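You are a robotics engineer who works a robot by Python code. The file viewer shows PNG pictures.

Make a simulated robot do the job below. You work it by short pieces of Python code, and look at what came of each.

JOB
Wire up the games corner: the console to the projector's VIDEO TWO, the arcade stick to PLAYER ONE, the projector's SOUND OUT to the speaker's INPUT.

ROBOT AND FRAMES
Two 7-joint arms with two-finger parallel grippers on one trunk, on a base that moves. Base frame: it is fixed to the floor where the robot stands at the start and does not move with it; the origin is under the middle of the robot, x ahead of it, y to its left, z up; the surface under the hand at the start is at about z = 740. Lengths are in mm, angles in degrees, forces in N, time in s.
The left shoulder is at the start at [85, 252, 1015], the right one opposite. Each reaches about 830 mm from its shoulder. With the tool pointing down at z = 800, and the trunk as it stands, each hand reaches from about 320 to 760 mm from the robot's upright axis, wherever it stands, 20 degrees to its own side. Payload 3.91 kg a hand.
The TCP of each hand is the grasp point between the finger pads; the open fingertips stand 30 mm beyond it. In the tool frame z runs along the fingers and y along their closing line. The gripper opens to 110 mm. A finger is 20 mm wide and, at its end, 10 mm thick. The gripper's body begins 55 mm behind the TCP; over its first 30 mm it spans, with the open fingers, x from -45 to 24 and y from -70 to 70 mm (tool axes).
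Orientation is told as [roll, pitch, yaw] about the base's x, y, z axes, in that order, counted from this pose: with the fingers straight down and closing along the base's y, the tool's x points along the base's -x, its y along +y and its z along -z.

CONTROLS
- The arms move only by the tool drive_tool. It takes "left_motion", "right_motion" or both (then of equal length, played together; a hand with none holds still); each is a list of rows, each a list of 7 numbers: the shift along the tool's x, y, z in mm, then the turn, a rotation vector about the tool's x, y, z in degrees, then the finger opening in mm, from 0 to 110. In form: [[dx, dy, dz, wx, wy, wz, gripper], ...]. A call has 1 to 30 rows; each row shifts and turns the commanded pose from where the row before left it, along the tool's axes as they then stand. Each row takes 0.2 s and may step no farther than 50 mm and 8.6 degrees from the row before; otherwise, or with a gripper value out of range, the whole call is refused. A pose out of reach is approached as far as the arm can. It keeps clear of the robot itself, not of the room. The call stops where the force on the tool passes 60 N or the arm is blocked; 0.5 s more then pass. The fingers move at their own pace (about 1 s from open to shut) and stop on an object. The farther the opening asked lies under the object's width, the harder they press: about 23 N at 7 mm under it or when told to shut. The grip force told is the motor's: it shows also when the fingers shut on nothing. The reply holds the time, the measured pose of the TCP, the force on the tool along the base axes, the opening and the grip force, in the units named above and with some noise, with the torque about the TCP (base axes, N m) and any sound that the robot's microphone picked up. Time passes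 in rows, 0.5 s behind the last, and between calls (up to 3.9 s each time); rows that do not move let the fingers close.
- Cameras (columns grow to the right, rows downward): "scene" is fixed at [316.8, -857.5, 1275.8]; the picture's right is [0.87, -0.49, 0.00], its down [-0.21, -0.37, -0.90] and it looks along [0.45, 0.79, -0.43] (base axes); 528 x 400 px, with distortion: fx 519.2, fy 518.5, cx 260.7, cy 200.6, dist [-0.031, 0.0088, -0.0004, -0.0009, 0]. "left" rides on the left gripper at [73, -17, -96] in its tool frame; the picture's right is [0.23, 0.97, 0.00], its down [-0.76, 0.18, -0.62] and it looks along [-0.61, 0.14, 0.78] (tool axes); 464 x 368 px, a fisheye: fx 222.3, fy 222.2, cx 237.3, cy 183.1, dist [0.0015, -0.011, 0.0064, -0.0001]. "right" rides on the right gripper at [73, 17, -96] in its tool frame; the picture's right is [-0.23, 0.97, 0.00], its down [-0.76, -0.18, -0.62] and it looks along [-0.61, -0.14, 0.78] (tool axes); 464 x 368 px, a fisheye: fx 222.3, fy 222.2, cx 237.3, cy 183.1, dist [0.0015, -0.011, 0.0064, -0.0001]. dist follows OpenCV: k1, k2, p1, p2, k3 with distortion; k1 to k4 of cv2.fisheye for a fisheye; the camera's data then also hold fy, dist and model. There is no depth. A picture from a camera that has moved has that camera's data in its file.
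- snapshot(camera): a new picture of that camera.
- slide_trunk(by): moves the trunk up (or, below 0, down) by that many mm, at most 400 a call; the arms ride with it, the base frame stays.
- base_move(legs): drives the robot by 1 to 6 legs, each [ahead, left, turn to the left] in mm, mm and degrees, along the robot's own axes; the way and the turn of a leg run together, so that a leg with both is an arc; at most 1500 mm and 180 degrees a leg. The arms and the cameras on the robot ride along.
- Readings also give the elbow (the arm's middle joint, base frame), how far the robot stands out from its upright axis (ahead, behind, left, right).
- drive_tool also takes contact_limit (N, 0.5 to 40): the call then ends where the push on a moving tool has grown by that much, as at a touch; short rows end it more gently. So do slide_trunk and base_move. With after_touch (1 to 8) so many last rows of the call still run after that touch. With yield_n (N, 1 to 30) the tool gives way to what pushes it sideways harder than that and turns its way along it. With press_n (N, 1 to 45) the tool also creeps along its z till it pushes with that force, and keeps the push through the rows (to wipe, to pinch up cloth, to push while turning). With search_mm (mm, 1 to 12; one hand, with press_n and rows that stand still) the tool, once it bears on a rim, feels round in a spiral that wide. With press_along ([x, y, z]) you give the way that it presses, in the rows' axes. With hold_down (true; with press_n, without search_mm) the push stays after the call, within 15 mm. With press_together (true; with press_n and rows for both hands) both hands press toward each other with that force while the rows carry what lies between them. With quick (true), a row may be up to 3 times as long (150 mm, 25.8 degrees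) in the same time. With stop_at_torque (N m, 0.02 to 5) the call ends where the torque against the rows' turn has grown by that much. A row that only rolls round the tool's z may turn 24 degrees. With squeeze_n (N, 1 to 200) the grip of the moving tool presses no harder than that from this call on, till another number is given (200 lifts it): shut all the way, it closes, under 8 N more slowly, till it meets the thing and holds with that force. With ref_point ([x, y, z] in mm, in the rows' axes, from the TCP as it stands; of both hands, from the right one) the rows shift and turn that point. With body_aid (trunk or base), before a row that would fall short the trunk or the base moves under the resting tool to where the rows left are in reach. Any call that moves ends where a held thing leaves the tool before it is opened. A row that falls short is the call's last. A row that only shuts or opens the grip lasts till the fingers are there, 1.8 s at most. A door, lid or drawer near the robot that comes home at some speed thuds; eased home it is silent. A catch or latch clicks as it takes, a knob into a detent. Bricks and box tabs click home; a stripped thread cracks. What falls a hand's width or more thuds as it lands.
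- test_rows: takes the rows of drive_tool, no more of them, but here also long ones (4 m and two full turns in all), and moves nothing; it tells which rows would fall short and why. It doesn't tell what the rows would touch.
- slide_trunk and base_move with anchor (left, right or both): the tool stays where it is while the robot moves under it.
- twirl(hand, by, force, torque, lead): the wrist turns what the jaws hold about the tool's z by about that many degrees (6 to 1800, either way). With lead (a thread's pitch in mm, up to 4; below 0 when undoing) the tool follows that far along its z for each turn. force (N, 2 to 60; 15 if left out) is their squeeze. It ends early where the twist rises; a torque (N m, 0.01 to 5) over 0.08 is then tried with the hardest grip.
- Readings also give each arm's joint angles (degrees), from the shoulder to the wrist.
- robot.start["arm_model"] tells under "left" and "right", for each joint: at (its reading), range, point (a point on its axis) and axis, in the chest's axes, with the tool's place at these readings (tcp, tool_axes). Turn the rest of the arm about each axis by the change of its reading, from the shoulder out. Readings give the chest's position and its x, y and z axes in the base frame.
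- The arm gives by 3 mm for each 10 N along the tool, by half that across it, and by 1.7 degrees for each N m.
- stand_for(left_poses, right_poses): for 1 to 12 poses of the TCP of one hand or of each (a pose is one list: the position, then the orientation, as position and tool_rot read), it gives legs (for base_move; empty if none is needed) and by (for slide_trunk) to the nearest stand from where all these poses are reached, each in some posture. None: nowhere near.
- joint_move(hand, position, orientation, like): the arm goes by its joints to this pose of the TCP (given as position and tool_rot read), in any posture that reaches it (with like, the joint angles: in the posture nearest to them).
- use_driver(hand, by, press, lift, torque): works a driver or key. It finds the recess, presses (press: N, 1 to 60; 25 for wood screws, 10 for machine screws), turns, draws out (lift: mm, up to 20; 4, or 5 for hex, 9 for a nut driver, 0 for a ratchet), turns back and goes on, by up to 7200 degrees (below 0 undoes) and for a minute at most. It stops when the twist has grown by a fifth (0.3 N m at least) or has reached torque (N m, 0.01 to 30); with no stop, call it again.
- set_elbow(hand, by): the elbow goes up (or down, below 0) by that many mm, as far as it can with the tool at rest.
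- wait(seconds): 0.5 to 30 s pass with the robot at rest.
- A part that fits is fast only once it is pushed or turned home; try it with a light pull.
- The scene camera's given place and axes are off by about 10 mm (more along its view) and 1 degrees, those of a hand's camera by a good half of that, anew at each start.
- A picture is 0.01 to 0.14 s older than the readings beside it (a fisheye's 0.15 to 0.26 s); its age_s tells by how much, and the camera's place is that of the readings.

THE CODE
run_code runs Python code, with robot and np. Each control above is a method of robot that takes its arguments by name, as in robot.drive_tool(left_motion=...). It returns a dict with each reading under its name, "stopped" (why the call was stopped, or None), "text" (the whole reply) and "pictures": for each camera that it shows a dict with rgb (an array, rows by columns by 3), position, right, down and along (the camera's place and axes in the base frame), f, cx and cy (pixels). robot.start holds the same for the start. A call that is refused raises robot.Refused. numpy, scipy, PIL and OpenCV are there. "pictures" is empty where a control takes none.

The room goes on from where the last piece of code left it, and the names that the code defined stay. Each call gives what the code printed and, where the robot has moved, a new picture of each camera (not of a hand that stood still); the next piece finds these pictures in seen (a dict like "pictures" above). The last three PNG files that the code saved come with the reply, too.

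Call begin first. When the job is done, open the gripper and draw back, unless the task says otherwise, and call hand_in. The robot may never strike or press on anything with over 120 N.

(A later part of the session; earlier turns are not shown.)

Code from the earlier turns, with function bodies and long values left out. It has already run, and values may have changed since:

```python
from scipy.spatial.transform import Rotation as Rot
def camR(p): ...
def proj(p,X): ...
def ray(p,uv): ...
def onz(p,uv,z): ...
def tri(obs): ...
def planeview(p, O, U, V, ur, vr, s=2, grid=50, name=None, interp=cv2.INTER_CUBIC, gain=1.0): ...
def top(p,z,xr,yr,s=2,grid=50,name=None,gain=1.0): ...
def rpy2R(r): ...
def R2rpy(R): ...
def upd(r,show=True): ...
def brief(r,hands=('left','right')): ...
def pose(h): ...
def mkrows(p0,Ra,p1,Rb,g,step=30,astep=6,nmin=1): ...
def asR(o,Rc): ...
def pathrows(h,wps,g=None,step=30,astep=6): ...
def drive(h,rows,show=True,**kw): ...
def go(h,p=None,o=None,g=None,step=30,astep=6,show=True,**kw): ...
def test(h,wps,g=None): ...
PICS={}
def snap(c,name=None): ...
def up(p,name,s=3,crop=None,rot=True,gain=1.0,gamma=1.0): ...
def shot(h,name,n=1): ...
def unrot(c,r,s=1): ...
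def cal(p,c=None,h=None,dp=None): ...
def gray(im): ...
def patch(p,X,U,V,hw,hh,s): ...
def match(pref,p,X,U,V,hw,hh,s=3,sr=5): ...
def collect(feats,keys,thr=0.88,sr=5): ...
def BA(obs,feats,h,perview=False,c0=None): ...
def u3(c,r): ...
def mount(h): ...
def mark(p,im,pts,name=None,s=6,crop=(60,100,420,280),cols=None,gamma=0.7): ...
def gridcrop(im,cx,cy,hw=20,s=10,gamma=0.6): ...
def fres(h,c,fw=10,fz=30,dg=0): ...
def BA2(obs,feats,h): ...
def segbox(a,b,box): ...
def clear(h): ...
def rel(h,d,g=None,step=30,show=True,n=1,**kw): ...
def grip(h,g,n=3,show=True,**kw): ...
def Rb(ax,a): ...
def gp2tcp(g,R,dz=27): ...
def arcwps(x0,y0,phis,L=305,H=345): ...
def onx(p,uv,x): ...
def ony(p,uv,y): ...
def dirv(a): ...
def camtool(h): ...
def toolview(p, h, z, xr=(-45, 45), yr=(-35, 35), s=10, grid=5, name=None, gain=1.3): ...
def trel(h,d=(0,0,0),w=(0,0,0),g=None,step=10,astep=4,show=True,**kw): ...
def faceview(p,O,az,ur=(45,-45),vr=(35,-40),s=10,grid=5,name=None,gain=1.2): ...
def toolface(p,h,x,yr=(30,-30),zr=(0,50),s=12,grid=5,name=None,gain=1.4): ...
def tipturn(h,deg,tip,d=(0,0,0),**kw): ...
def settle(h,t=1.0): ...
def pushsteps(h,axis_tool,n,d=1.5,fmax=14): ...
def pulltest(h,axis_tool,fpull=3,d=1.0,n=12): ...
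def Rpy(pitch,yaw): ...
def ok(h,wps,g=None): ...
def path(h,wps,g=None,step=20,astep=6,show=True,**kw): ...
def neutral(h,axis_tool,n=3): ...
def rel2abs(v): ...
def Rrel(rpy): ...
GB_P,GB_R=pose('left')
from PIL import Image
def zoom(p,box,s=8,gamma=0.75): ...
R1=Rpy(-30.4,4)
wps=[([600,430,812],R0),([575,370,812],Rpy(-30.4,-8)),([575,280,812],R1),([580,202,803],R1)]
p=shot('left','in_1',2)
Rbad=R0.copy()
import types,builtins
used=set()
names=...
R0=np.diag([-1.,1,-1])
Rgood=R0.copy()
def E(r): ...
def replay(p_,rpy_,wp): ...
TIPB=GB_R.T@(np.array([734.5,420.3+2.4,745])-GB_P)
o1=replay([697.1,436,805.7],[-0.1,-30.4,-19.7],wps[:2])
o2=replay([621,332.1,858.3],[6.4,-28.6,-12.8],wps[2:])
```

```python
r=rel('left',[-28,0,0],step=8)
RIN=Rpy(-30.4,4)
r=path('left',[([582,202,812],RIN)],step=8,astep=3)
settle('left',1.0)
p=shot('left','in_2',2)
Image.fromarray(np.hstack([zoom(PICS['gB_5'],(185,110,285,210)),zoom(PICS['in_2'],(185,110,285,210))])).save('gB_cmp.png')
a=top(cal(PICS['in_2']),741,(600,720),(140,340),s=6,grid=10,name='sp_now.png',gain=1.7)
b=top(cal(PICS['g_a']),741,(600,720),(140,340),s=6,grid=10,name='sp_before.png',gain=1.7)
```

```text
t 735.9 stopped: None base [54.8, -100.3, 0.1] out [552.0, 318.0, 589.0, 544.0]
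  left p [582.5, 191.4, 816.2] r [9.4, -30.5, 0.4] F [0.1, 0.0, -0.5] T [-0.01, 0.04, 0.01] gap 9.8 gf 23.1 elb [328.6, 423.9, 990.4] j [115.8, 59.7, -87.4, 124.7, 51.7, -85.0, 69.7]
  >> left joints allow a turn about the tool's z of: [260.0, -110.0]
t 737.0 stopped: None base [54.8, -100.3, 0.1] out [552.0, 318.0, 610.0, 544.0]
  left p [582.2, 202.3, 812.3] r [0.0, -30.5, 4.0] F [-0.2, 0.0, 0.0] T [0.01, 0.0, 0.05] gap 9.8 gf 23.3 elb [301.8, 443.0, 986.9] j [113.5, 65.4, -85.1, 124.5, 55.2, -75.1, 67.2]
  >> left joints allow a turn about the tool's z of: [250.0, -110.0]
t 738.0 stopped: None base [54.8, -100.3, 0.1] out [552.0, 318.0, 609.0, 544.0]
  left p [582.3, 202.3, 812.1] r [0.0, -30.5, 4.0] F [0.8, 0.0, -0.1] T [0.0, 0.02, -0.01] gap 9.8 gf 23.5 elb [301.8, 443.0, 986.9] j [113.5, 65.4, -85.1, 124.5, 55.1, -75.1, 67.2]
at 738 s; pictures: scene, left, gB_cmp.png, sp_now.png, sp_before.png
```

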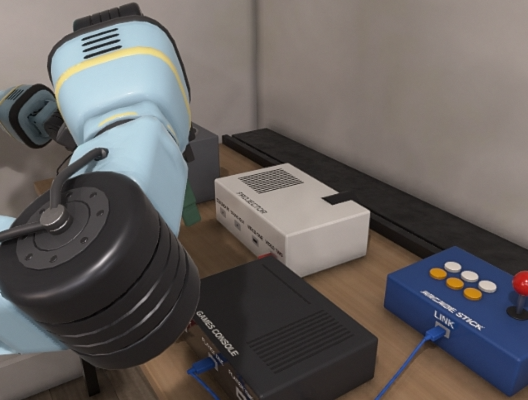

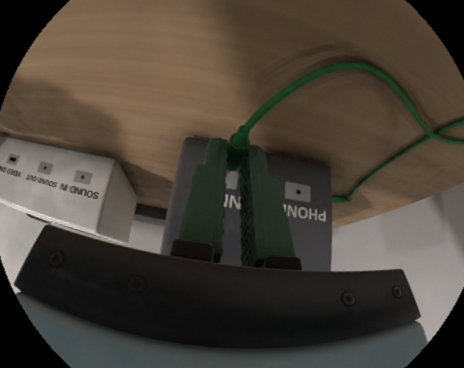

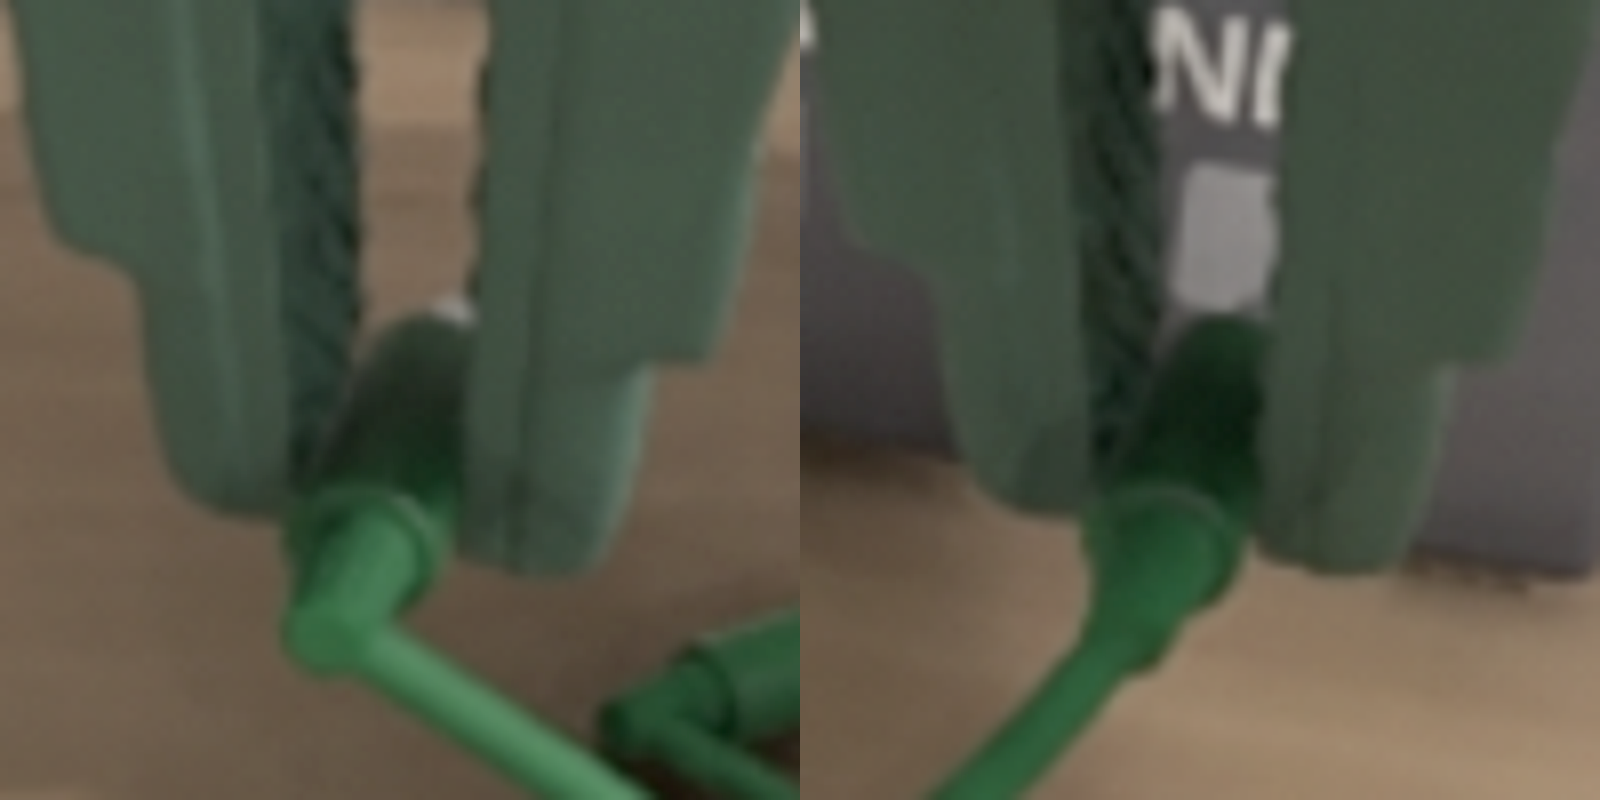

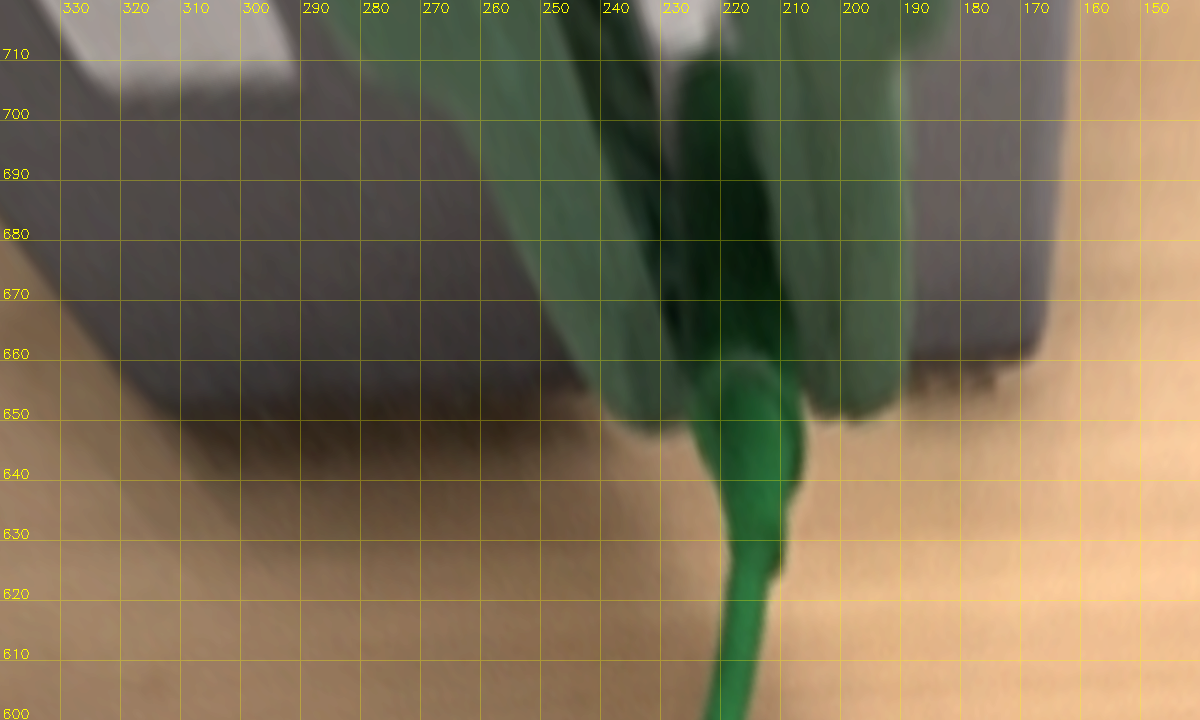

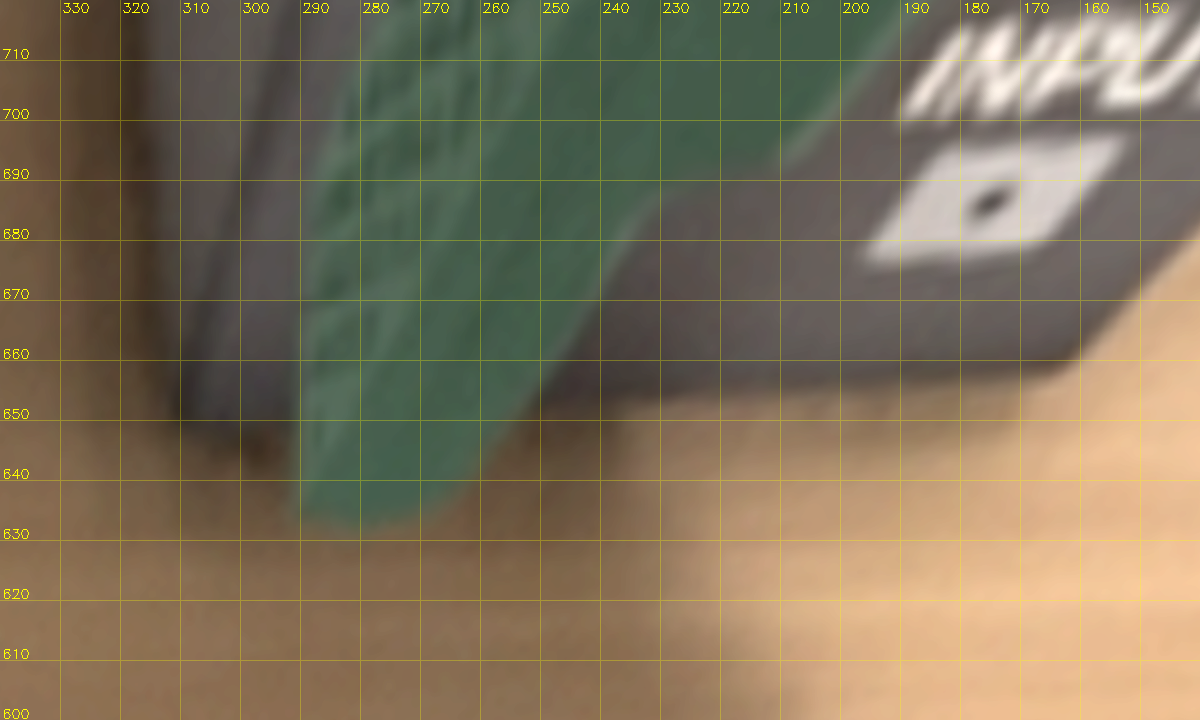

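```python
r=path('left',[([600,195,799],RIN)],step=6,astep=3)
settle('left',1.0)
p=shot('left','in_3',3)
up(p,'in_3_up.png',3,gamma=0.8)
O_IN=np.array([656.,207,777.5])
faceview(cal(p),O_IN,4,ur=(105,-45),vr=(35,-40),s=10,grid=5,name='in_3_face.png',gain=1.6)
faceview(cal(PICS['in_2']),O_IN,4,ur=(105,-45),vr=(35,-40),s=10,grid=5,name='in_2_face.png',gain=1.6)
```

```text
t 739.1 stopped: None base [54.9, -100.3, 0.1] out [569.0, 318.0, 600.0, 544.0]
  left p [599.2, 194.8, 797.6] r [0.1, -30.5, 4.0] F [-0.3, -0.2, 0.7] T [-0.02, -0.01, -0.01] gap 9.8 gf 23.4 elb [317.5, 431.9, 979.1] j [112.1, 62.1, -85.5, 120.4, 53.6, -74.0, 67.0]
  >> left joints allow a turn about the tool's z of: [260.0, -110.0]
t 740.1 stopped: None base [54.8, -100.3, 0.1] out [569.0, 318.0, 600.0, 544.0]
  left p [599.2, 194.9, 797.8] r [0.0, -30.5, 4.0] F [0.3, -0.5, 0.2] T [0.03, 0.0, 0.01] gap 9.8 gf 22.4 elb [315.7, 431.8, 980.8] j [112.1, 62.1, -85.5, 120.5, 53.6, -74.0, 67.0]
at 740 s; pictures: scene, left, in_3_up.png, in_3_face.png, in_2_face.png
```

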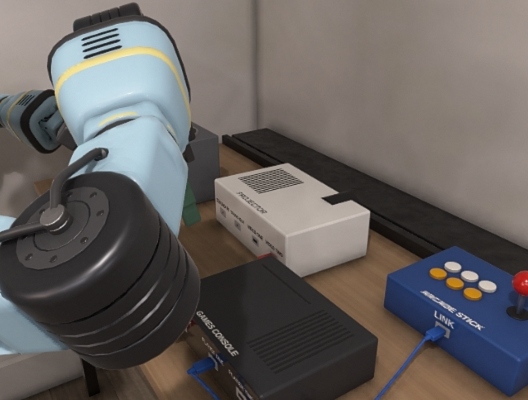

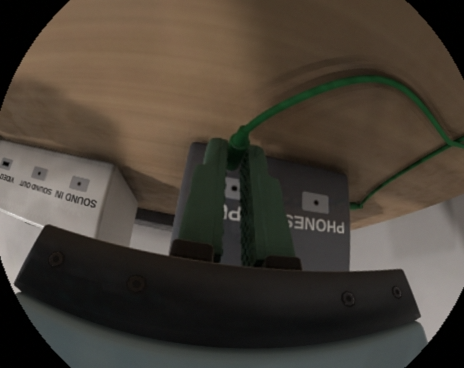

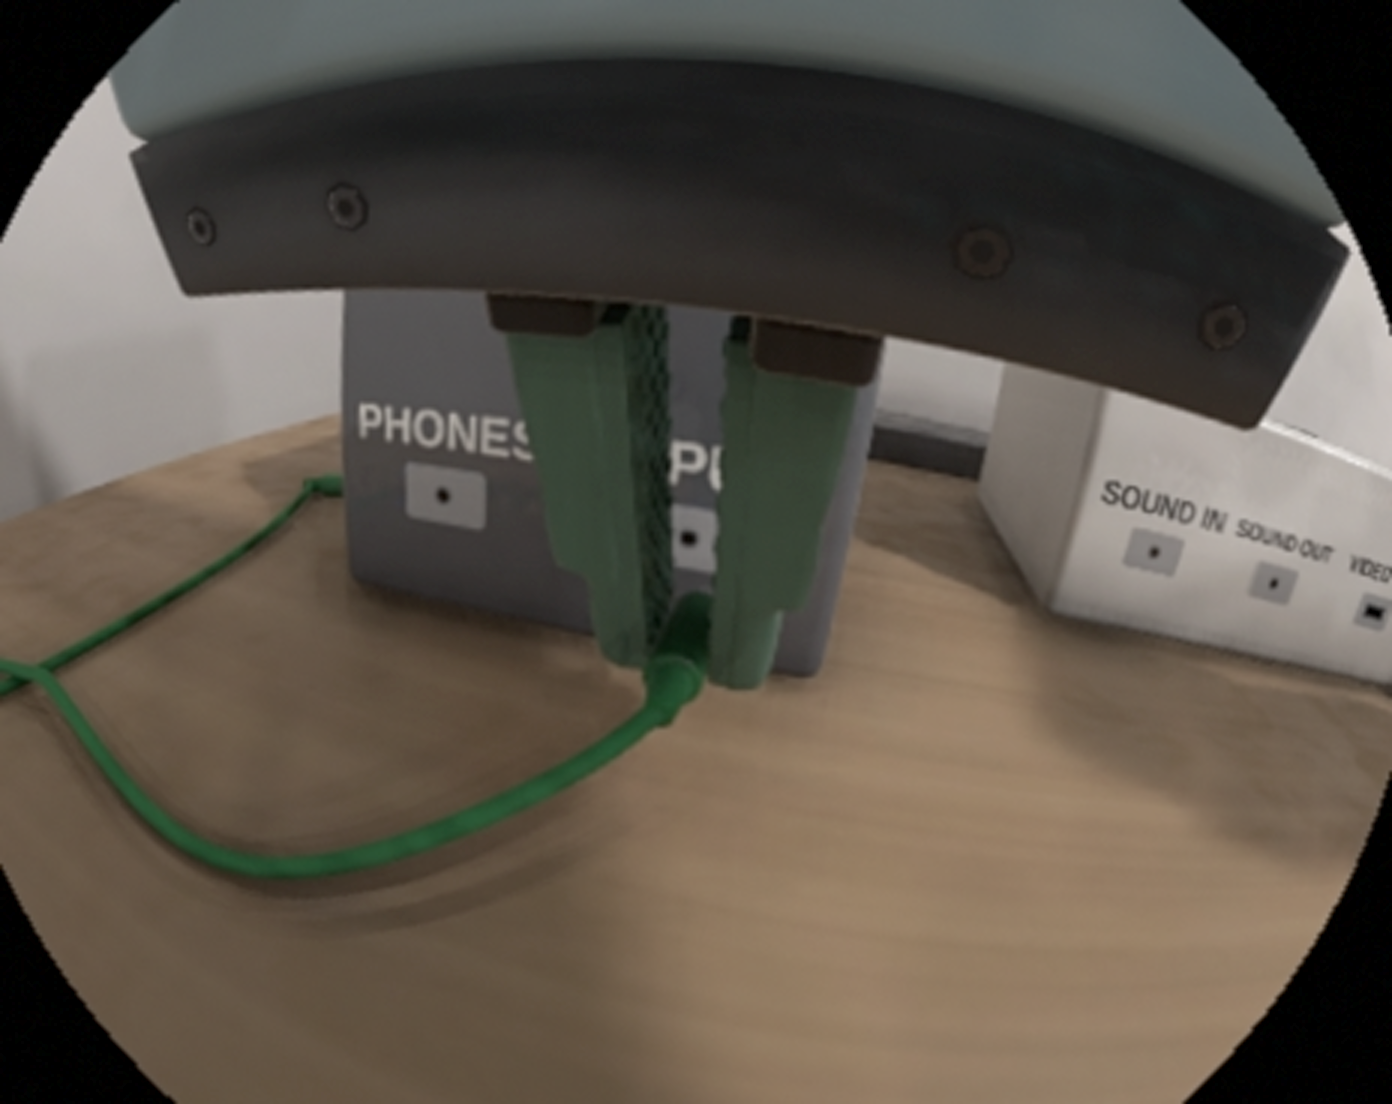

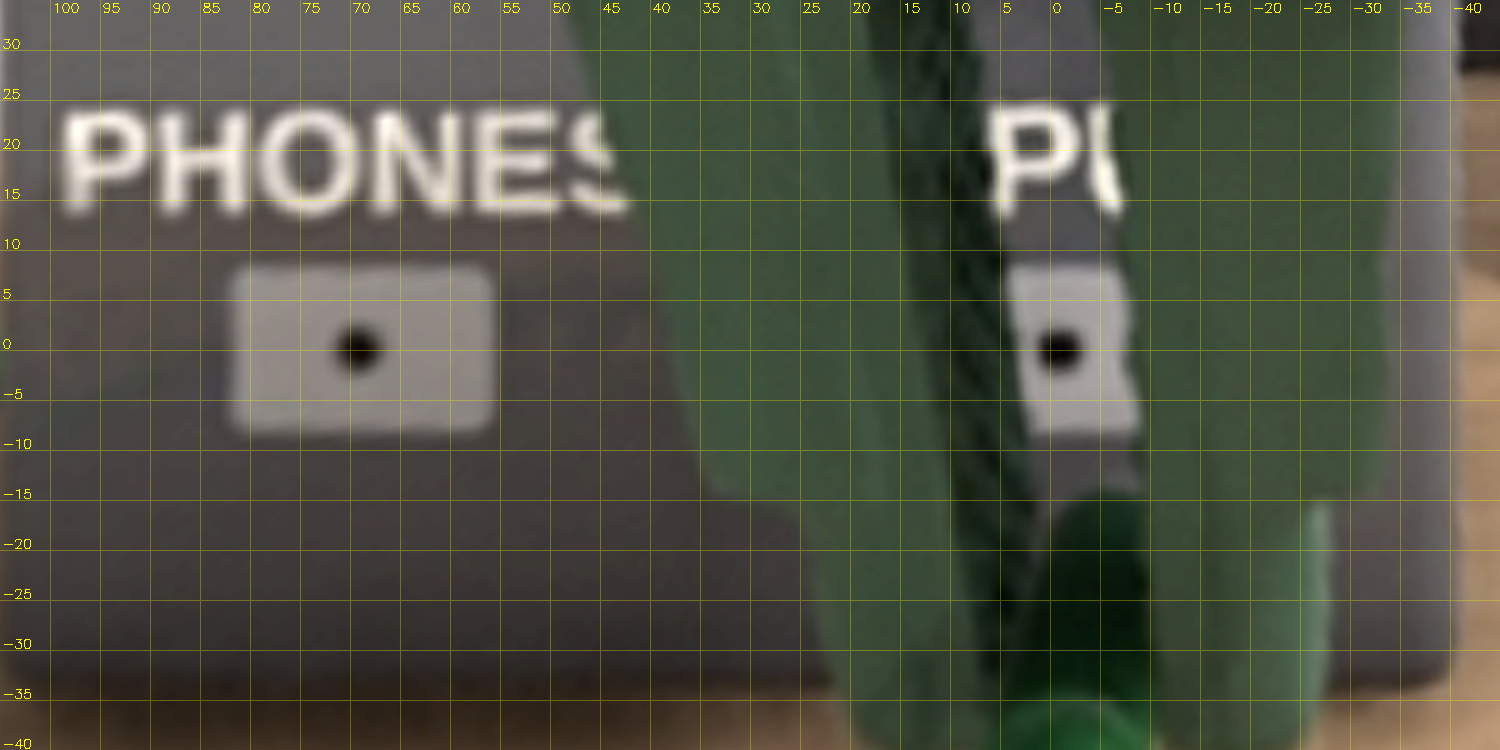

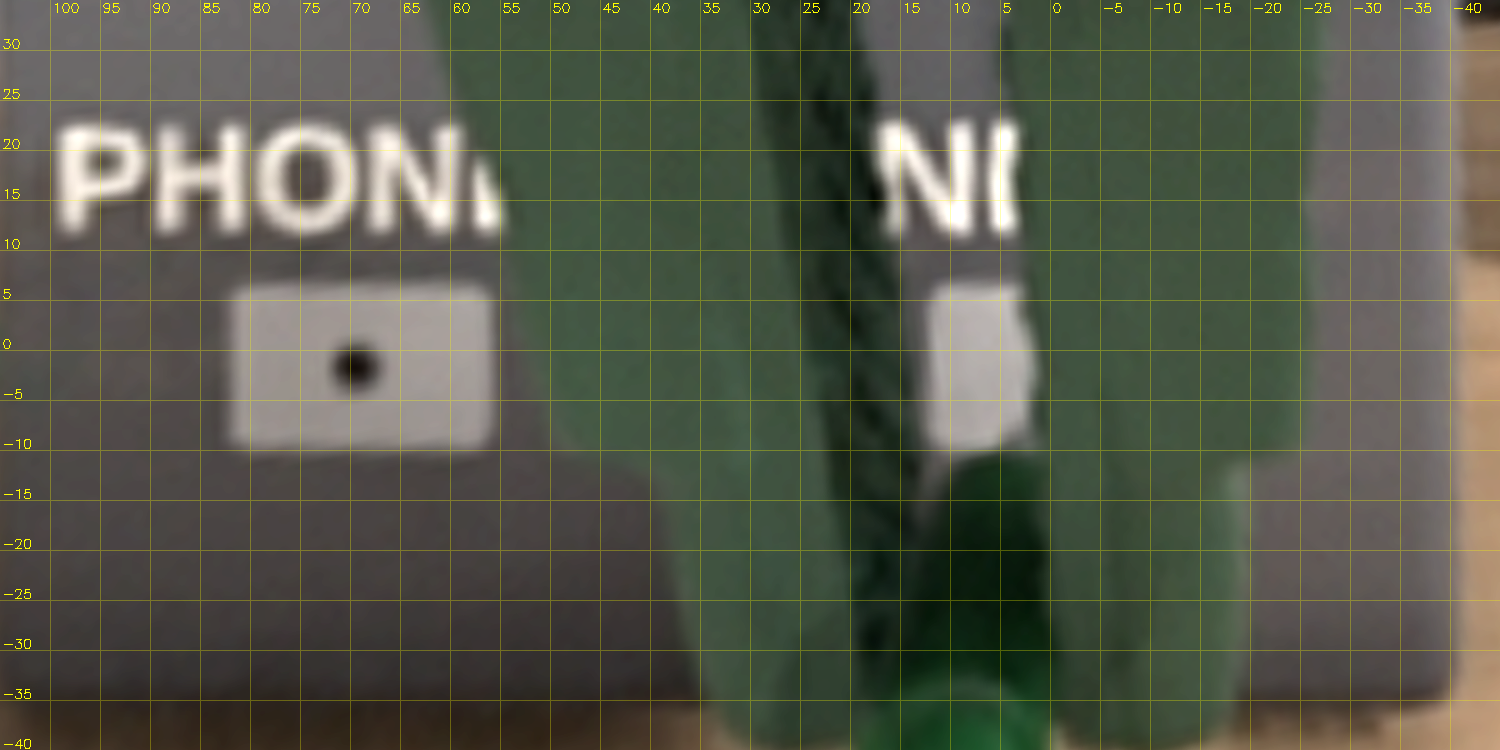

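```python
r=path('left',[([609,201.5,798],RIN)],step=4,astep=3)
r=rel('left',dirv(4)*14,step=0.5,contact_limit=2)
settle('left',0.8)
p=shot('left','in_4',3)
IN4=pose('left')
faceview(cal(p),O_IN,4,ur=(25,-25),vr=(20,-25),s=20,grid=5,name='in_4_face.png',gain=1.8)
```

```text
t 741.0 stopped: None base [54.9, -100.3, 0.1] out [579.0, 319.0, 600.0, 544.0]
  left p [608.6, 202.5, 797.7] r [0.0, -30.5, 4.0] F [-0.2, 0.8, -0.3] T [-0.03, 0.02, -0.02] gap 9.8 gf 22.8 elb [315.0, 432.9, 986.3] j [114.9, 62.2, -87.7, 118.3, 55.1, -72.3, 65.6]
  >> left joints allow a turn about the tool's z of: [250.0, -110.0]
t 745.0 stopped: stopped in row 17 (left hand): the force on the tool changed by as much as was asked; the commanded pose now lies on the row's line, as far along as the tool got base [54.9, -100.3, 0.1] out [586.0, 319.0, 598.0, 544.0]
  left p [616.2, 202.9, 796.8] r [0.1, -30.4, 3.9] F [-0.1, -0.8, -0.2] T [0.03, 0.01, -0.03] gap 9.8 gf 22.7 elb [323.2, 431.3, 983.9] j [114.8, 61.4, -87.4, 116.9, 55.6, -72.1, 64.6]
  >> left joints allow a turn about the tool's z of: [250.0, -110.0]
  >> stopped in row 17 (left hand): the force on the tool changed by as much as was asked; the commanded pose now lies on the row's line, as far along as the tool got
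t 745.8 stopped: None base [54.8, -100.3, 0.1] out [586.0, 319.0, 598.0, 544.0]
  left p [616.2, 202.9, 796.8] r [0.1, -30.4, 3.9] F [-0.2, 0.2, -0.5] T [0.04, 0.05, 0.01] gap 9.8 gf 23.4 elb [323.2, 431.3, 983.9] j [114.8, 61.4, -87.4, 116.9, 55.6, -72.1, 64.7]
at 746 s; pictures: scene, left, in_4_face.png
```

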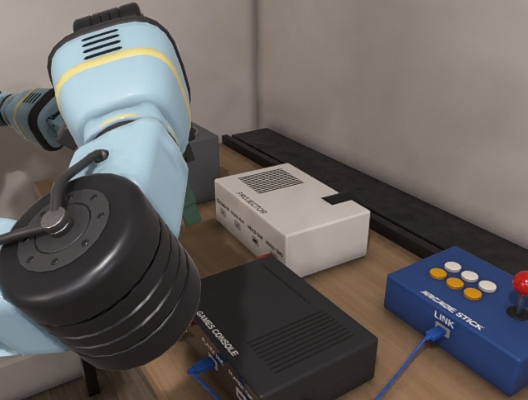

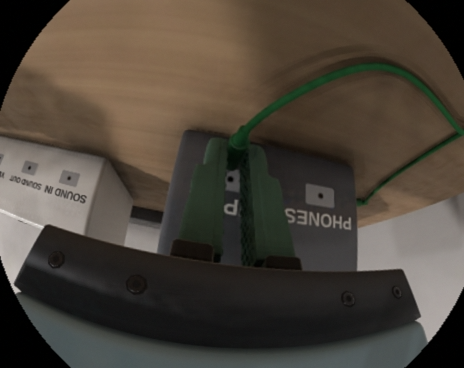

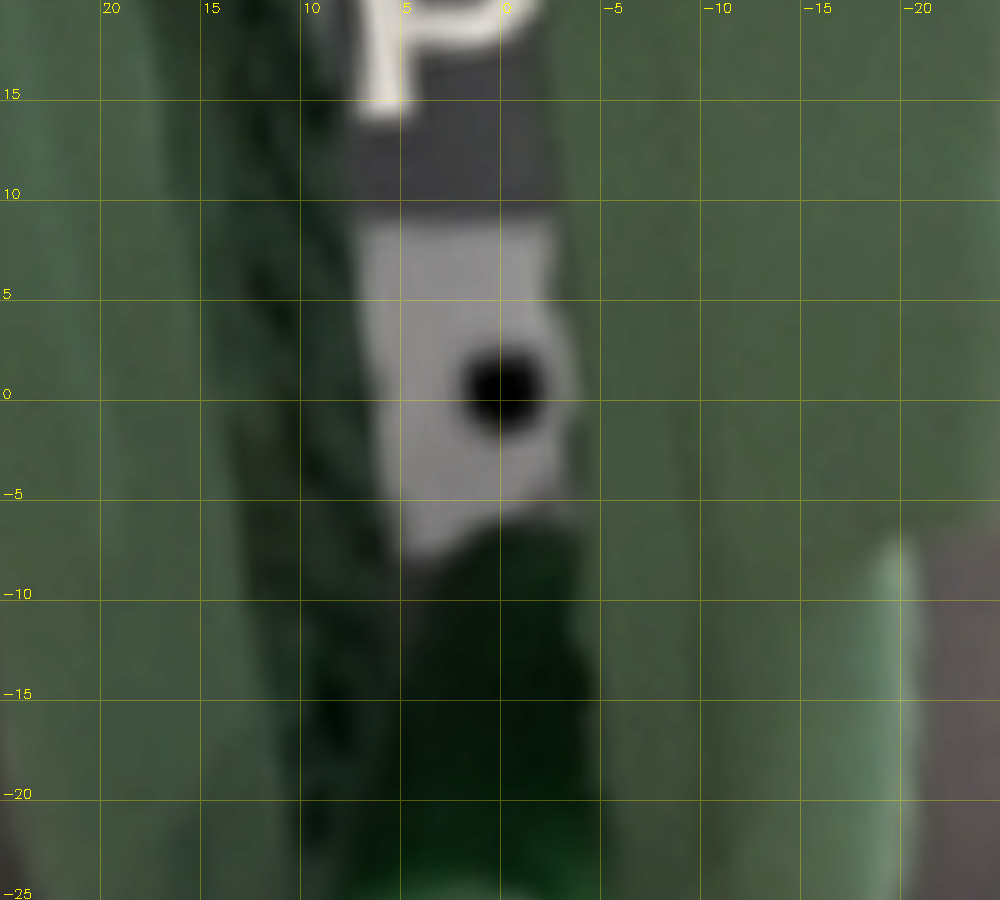

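```python
q=dict(PICS['in_4']); q['rgb']=PICS['gB_4']['rgb']
faceview(cal(q),O_IN,4,ur=(12,-12),vr=(8,-16),s=35,grid=2,name='tip_face.png',gain=1.6)
faceview(cal(PICS['in_4']),O_IN,4,ur=(12,-12),vr=(8,-16),s=35,grid=2,name='in_4_face2.png',gain=1.8)
```

```text
at 746 s; pictures: tip_face.png, in_4_face2.png
```

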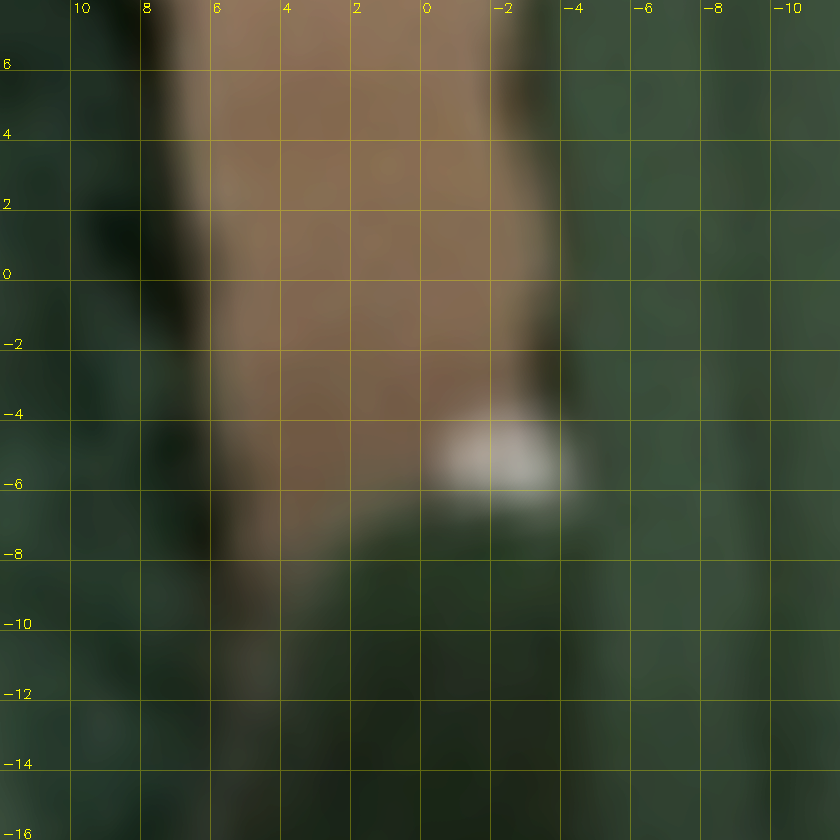

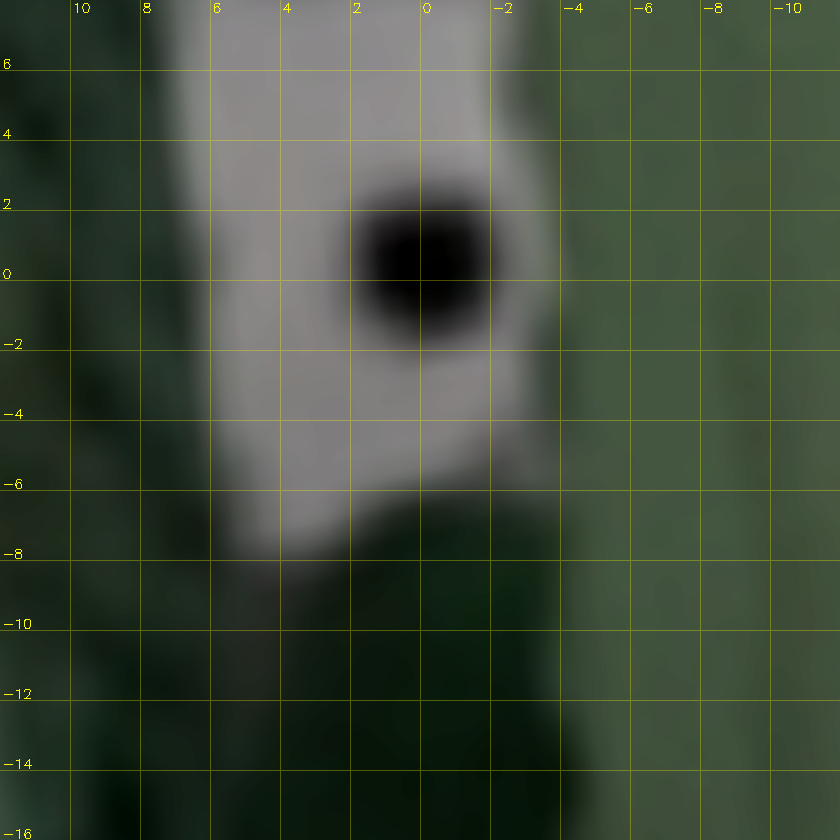

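```python
r=rel('left',-dirv(4)*3,step=1.5)
r=rel('left',dirv(94)*2.3+np.array([0,0,6.0]),step=1.5)
settle('left',0.6)
p=shot('left','in_5',2)
faceview(cal(p),O_IN,4,ur=(90,-20),vr=(20,-20),s=16,grid=5,name='in_5_face.png',gain=1.8)
```

```text
t 746.7 stopped: None base [54.8, -100.3, 0.1] out [583.0, 319.0, 599.0, 544.0]
  left p [612.2, 202.2, 798.0] r [0.1, -30.4, 3.9] F [0.8, 0.5, 0.0] T [-0.02, 0.02, 0.01] gap 9.8 gf 23.2 elb [319.9, 431.7, 982.9] j [114.7, 61.8, -87.4, 117.6, 55.4, -72.3, 65.0]
  >> left joints allow a turn about the tool's z of: [250.0, -110.0]
t 748.0 stopped: None base [54.8, -100.3, 0.1] out [582.0, 319.0, 600.0, 544.0]
  left p [612.0, 203.1, 803.8] r [0.1, -30.4, 3.9] F [0.2, 0.7, 1.2] T [-0.01, 0.03, -0.01] gap 9.8 gf 22.7 elb [316.4, 432.5, 986.6] j [115.1, 62.2, -86.9, 117.8, 56.2, -72.7, 64.4]
  >> left joints allow a turn about the tool's z of: [250.0, -110.0]
t 748.6 stopped: None base [54.8, -100.3, 0.1] out [582.0, 319.0, 600.0, 544.0]
  left p [612.0, 202.9, 803.7] r [0.1, -30.4, 3.9] F [-0.4, 1.4, -0.2] T [-0.01, 0.02, 0.02] gap 9.8 gf 23.1 elb [316.4, 432.5, 986.6] j [115.1, 62.2, -86.9, 117.8, 56.2, -72.7, 64.5]
at 749 s; pictures: scene, left, in_5_face.png
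```

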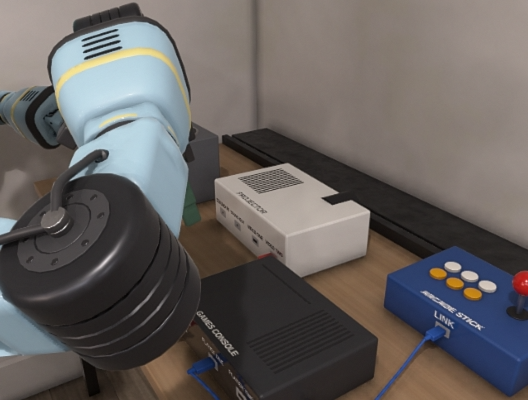

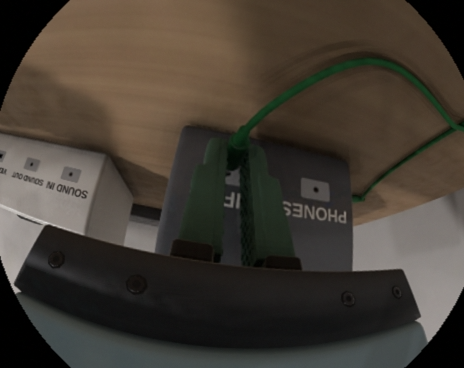

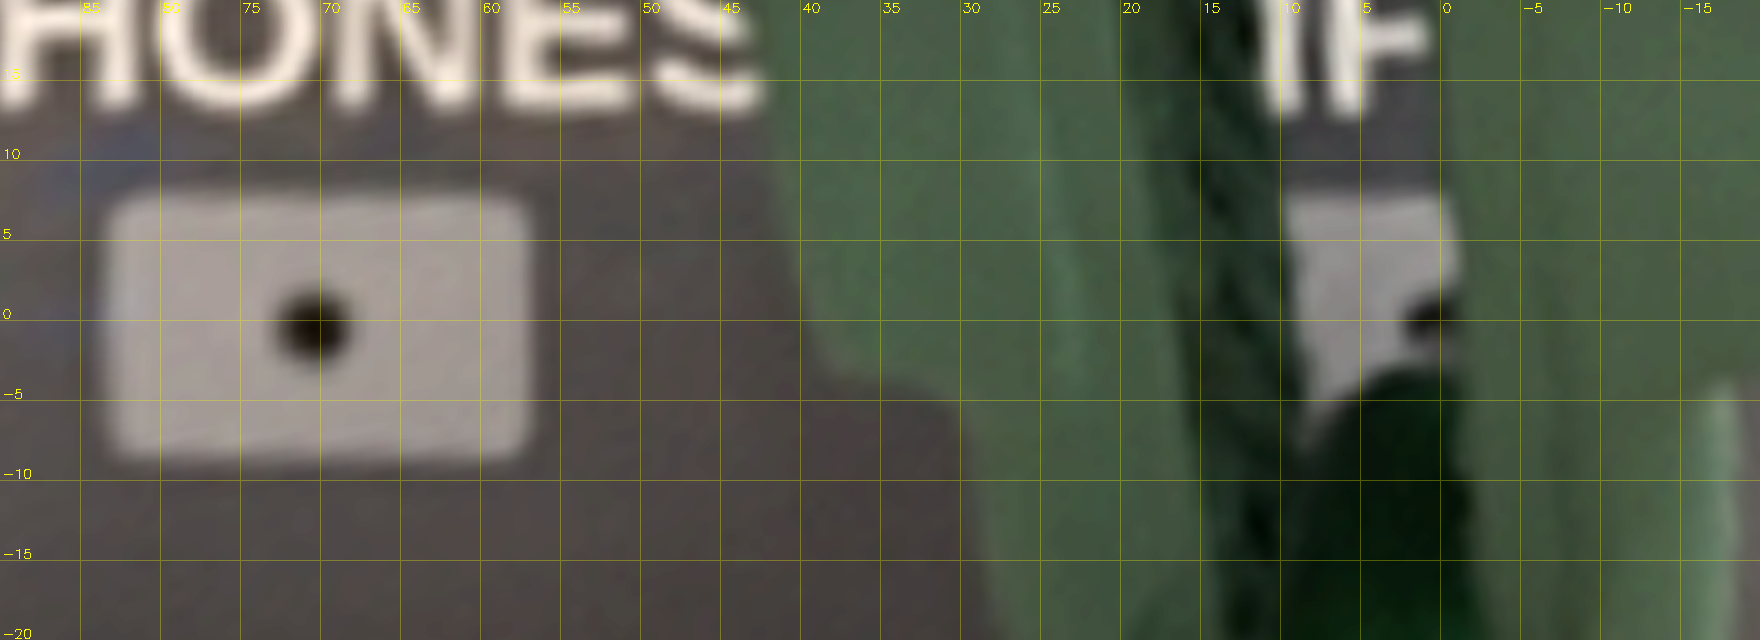

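```python
r=rel('left',dirv(4)*9,step=0.5,contact_limit=3)
settle('left',0.6)
p=shot('left','in_6',2)
faceview(cal(p),O_IN,4,ur=(90,-20),vr=(20,-20),s=16,grid=5,name='in_6_face.png',gain=1.8)
```

```text
t 752.5 stopped: stopped in row 17 (left hand): the force on the tool changed by as much as was asked; the commanded pose now lies on the row's line, as far along as the tool got base [54.9, -100.3, 0.1] out [588.0, 319.0, 598.0, 544.0]
  left p [617.8, 204.8, 803.0] r [0.0, -29.9, 3.9] F [-1.1, -0.5, -0.7] T [0.0, 0.08, -0.02] gap 9.8 gf 22.8 elb [322.5, 432.1, 983.0] j [115.1, 61.4, -86.6, 116.1, 56.9, -72.5, 63.3]
  >> left joints allow a turn about the tool's z of: [250.0, -110.0]
  >> stopped in row 17 (left hand): the force on the tool changed by as much as was asked; the commanded pose now lies on the row's line, as far along as the tool got
t 753.1 stopped: None base [54.8, -100.3, 0.1] out [588.0, 319.0, 598.0, 544.0]
  left p [617.8, 204.8, 803.1] r [0.1, -30.0, 3.8] F [-0.2, 0.0, -2.0] T [-0.03, 0.11, 0.02] gap 9.8 gf 23.0 elb [322.5, 432.1, 983.0] j [115.2, 61.4, -86.6, 116.1, 57.1, -72.6, 63.2]
at 753 s; pictures: scene, left, in_6_face.png
```

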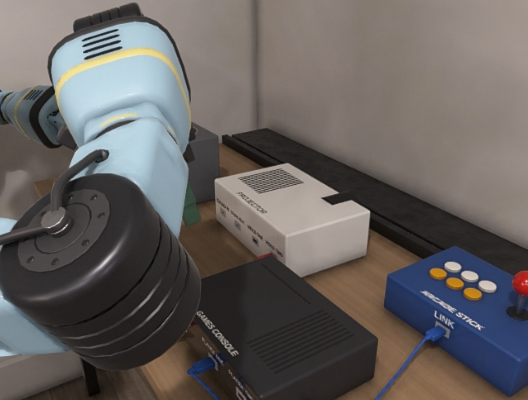

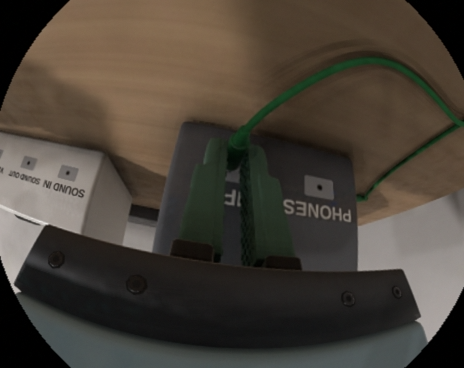

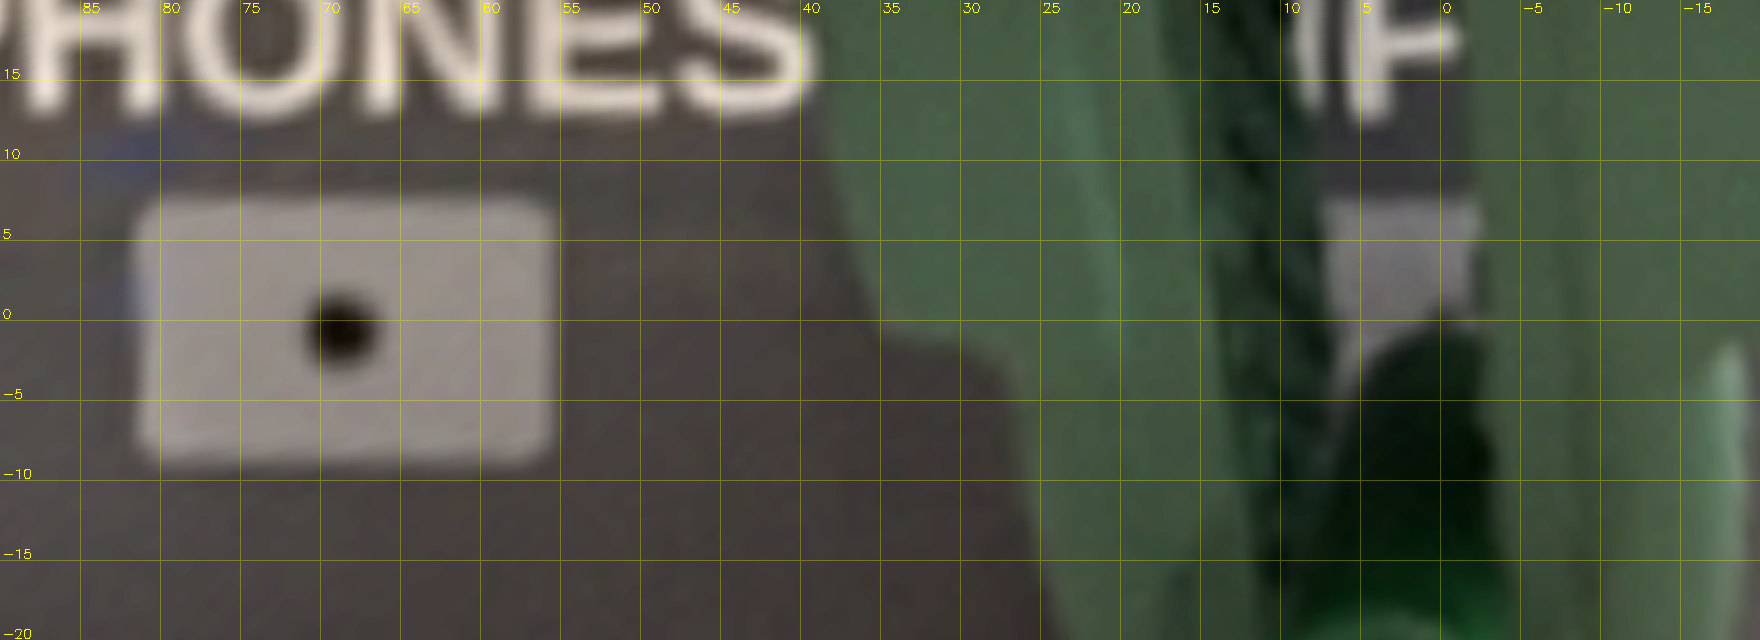

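```python
P,R=pose('left'); AXB=RIN.T@dirv(4); print(AXB)
r=rel('left',[0,-0.2,-0.4],step=1)
r=pushsteps('left',AXB,8,1.0,8)
p=shot('left','in_7',2)
faceview(cal(p),O_IN,4,ur=(90,-20),vr=(20,-20),s=16,grid=5,name='in_7_face.png',gain=1.8)
```

```text
[-0.86  0.    0.51]
t 753.3 stopped: None base [54.8, -100.3, 0.1] out [588.0, 319.0, 598.0, 543.0]
  left p [617.8, 204.8, 803.1] r [0.1, -30.0, 3.8] F [0.0, -0.5, -2.2] T [-0.02, 0.14, -0.01] gap 9.8 gf 23.1 elb [322.5, 432.1, 983.0] j [115.2, 61.4, -86.6, 116.0, 57.1, -72.6, 63.2]
  >> left joints allow a turn about the tool's z of: [250.0, -110.0]
0 trav 0.5 Fax 2.6 F [-2.7  1.1 -3.3] T [0.01, 0.19, 0.0] gap 9.8 []
1 trav 1.3 Fax 2.9 F [-3.1  2.1 -1.1] T [0.0, 0.11, 0.06] gap 9.8 []
2 trav 2.0 Fax 4.5 F [-4.6  1.2 -1.3] T [0.04, 0.15, 0.07] gap 9.8 []
3 trav 3.6 Fax 2.8 F [-2.9  1.4 -1.2] T [0.0, 0.12, 0.08] gap 9.8 []
4 trav 3.8 Fax 3.6 F [-3.7  1.6 -0.9] T [0.05, 0.14, 0.07] gap 9.8 []
5 trav 5.6 Fax 4.5 F [-4.6  1.  -1. ] T [0.04, 0.18, 0.05] gap 9.8 []
6 trav 6.1 Fax 5.4 F [-5.6  2.7 -0.8] T [0.03, 0.17, 0.06] gap 9.8 []
7 trav 6.0 Fax 5.7 F [-5.8  1.9  0.7] T [0.1, 0.13, 0.09] gap 9.8 []
at 762 s; pictures: scene, left, in_7_face.png
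```

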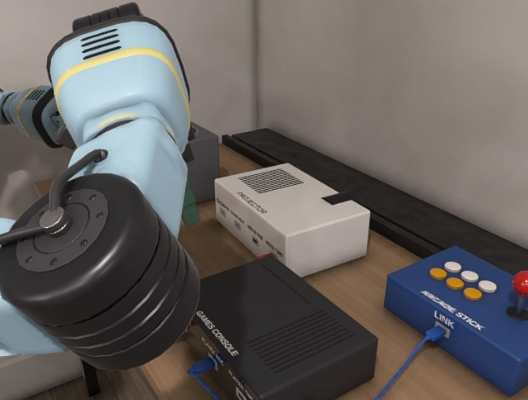

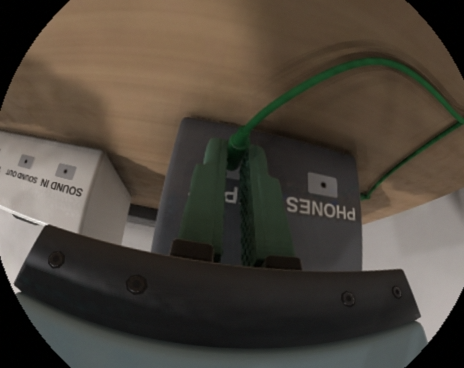

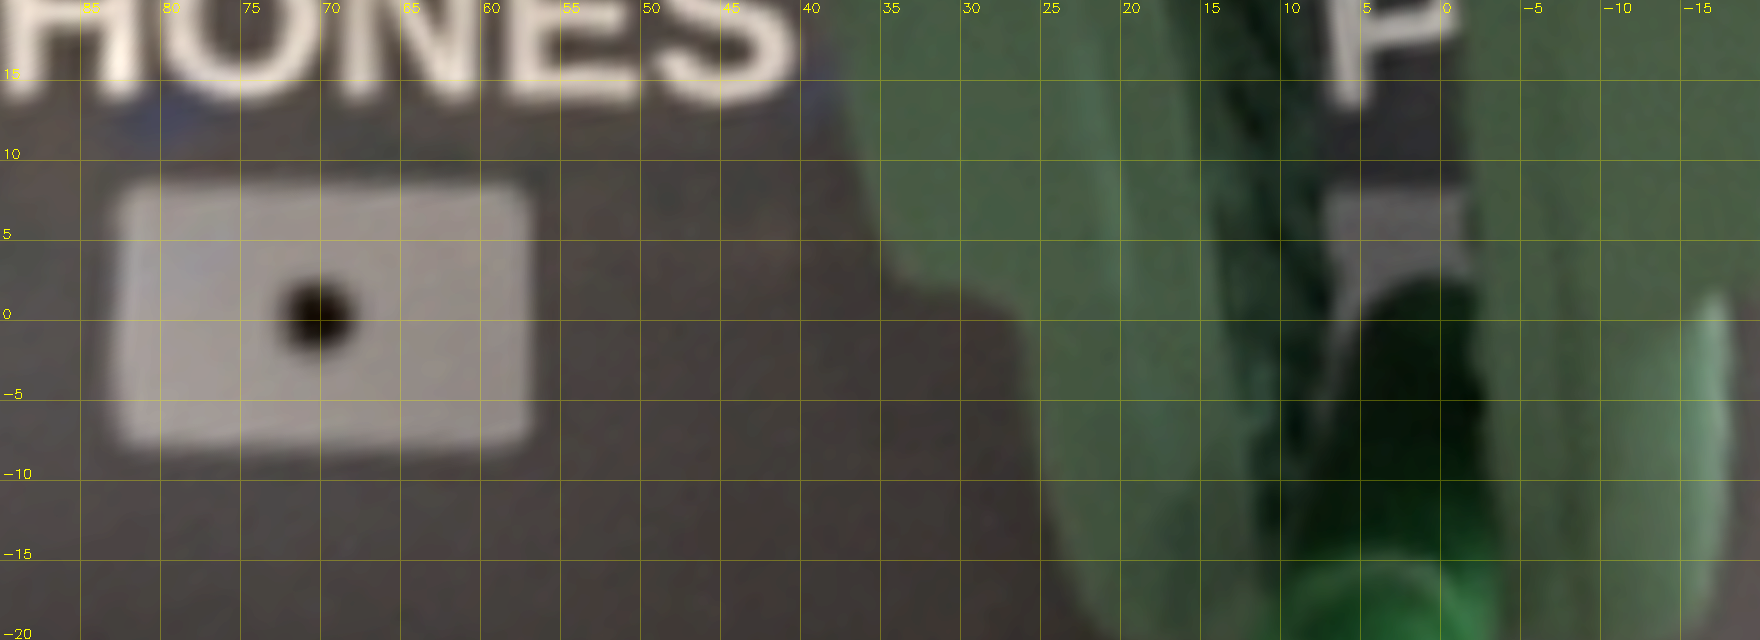

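```python
r=rel('left',dirv(94)*0.5,step=1)
r=pushsteps('left',AXB,12,1.0,12.5)
print(pose('left'))
p=shot('left','in_8',2)
faceview(cal(p),O_IN,4,ur=(90,-20),vr=(20,-20),s=16,grid=5,name='in_8_face.png',gain=1.8)
```

```text
t 762.5 stopped: None base [54.8, -100.3, 0.1] out [594.0, 319.0, 596.0, 544.0]
  left p [624.2, 204.4, 804.3] r [0.1, -29.7, 3.8] F [-7.6, 0.3, 0.5] T [0.0, 0.16, 0.03] gap 9.8 gf 23.1 elb [326.0, 426.1, 984.5] j [115.1, 60.7, -86.4, 114.6, 57.4, -72.5, 62.4]
  >> left joints allow a turn about the tool's z of: [240.0, -200.0]
0 trav 0.2 Fax 8.7 F [-8.8  0.2 -1.7] T [-0.02, 0.23, -0.02] gap 9.8 []
1 trav -0.4 Fax 8.8 F [-8.9  1.2  1.3] T [0.0, 0.17, 0.04] gap 9.8 []
2 trav 0.1 Fax 11.6 F [-11.6  -0.4   0.9] T [0.02, 0.23, 0.06] gap 9.8 []
3 trav 3.5 Fax 8.6 F [-8.7  0.7  0.4] T [0.0, 0.18, 0.03] gap 9.8 []
4 trav 4.6 Fax 9.3 F [-9.3 -0.1  0.2] T [0.03, 0.2, 0.02] gap 9.8 []
5 trav 3.7 Fax 8.0 F [-7.9 -1.2 -0.5] T [-0.03, 0.23, 0.0] gap 9.8 ['heard: snap']
6 trav 3.9 Fax 10.1 F [-10.2   1.4   1.2] T [0.04, 0.15, 0.05] gap 9.8 []
7 trav 4.0 Fax 12.9 F [-12.9  -0.3   0.9] T [0.01, 0.26, 0.02] gap 9.8 []
(array([628.1, 205.4, 803.7]), array([[-0.87, -0.07,  0.49],
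       [-0.06,  1.  ,  0.04],
       [-0.49,  0.  , -0.87]]))
at 771 s; pictures: scene, left, in_8_face.png
```

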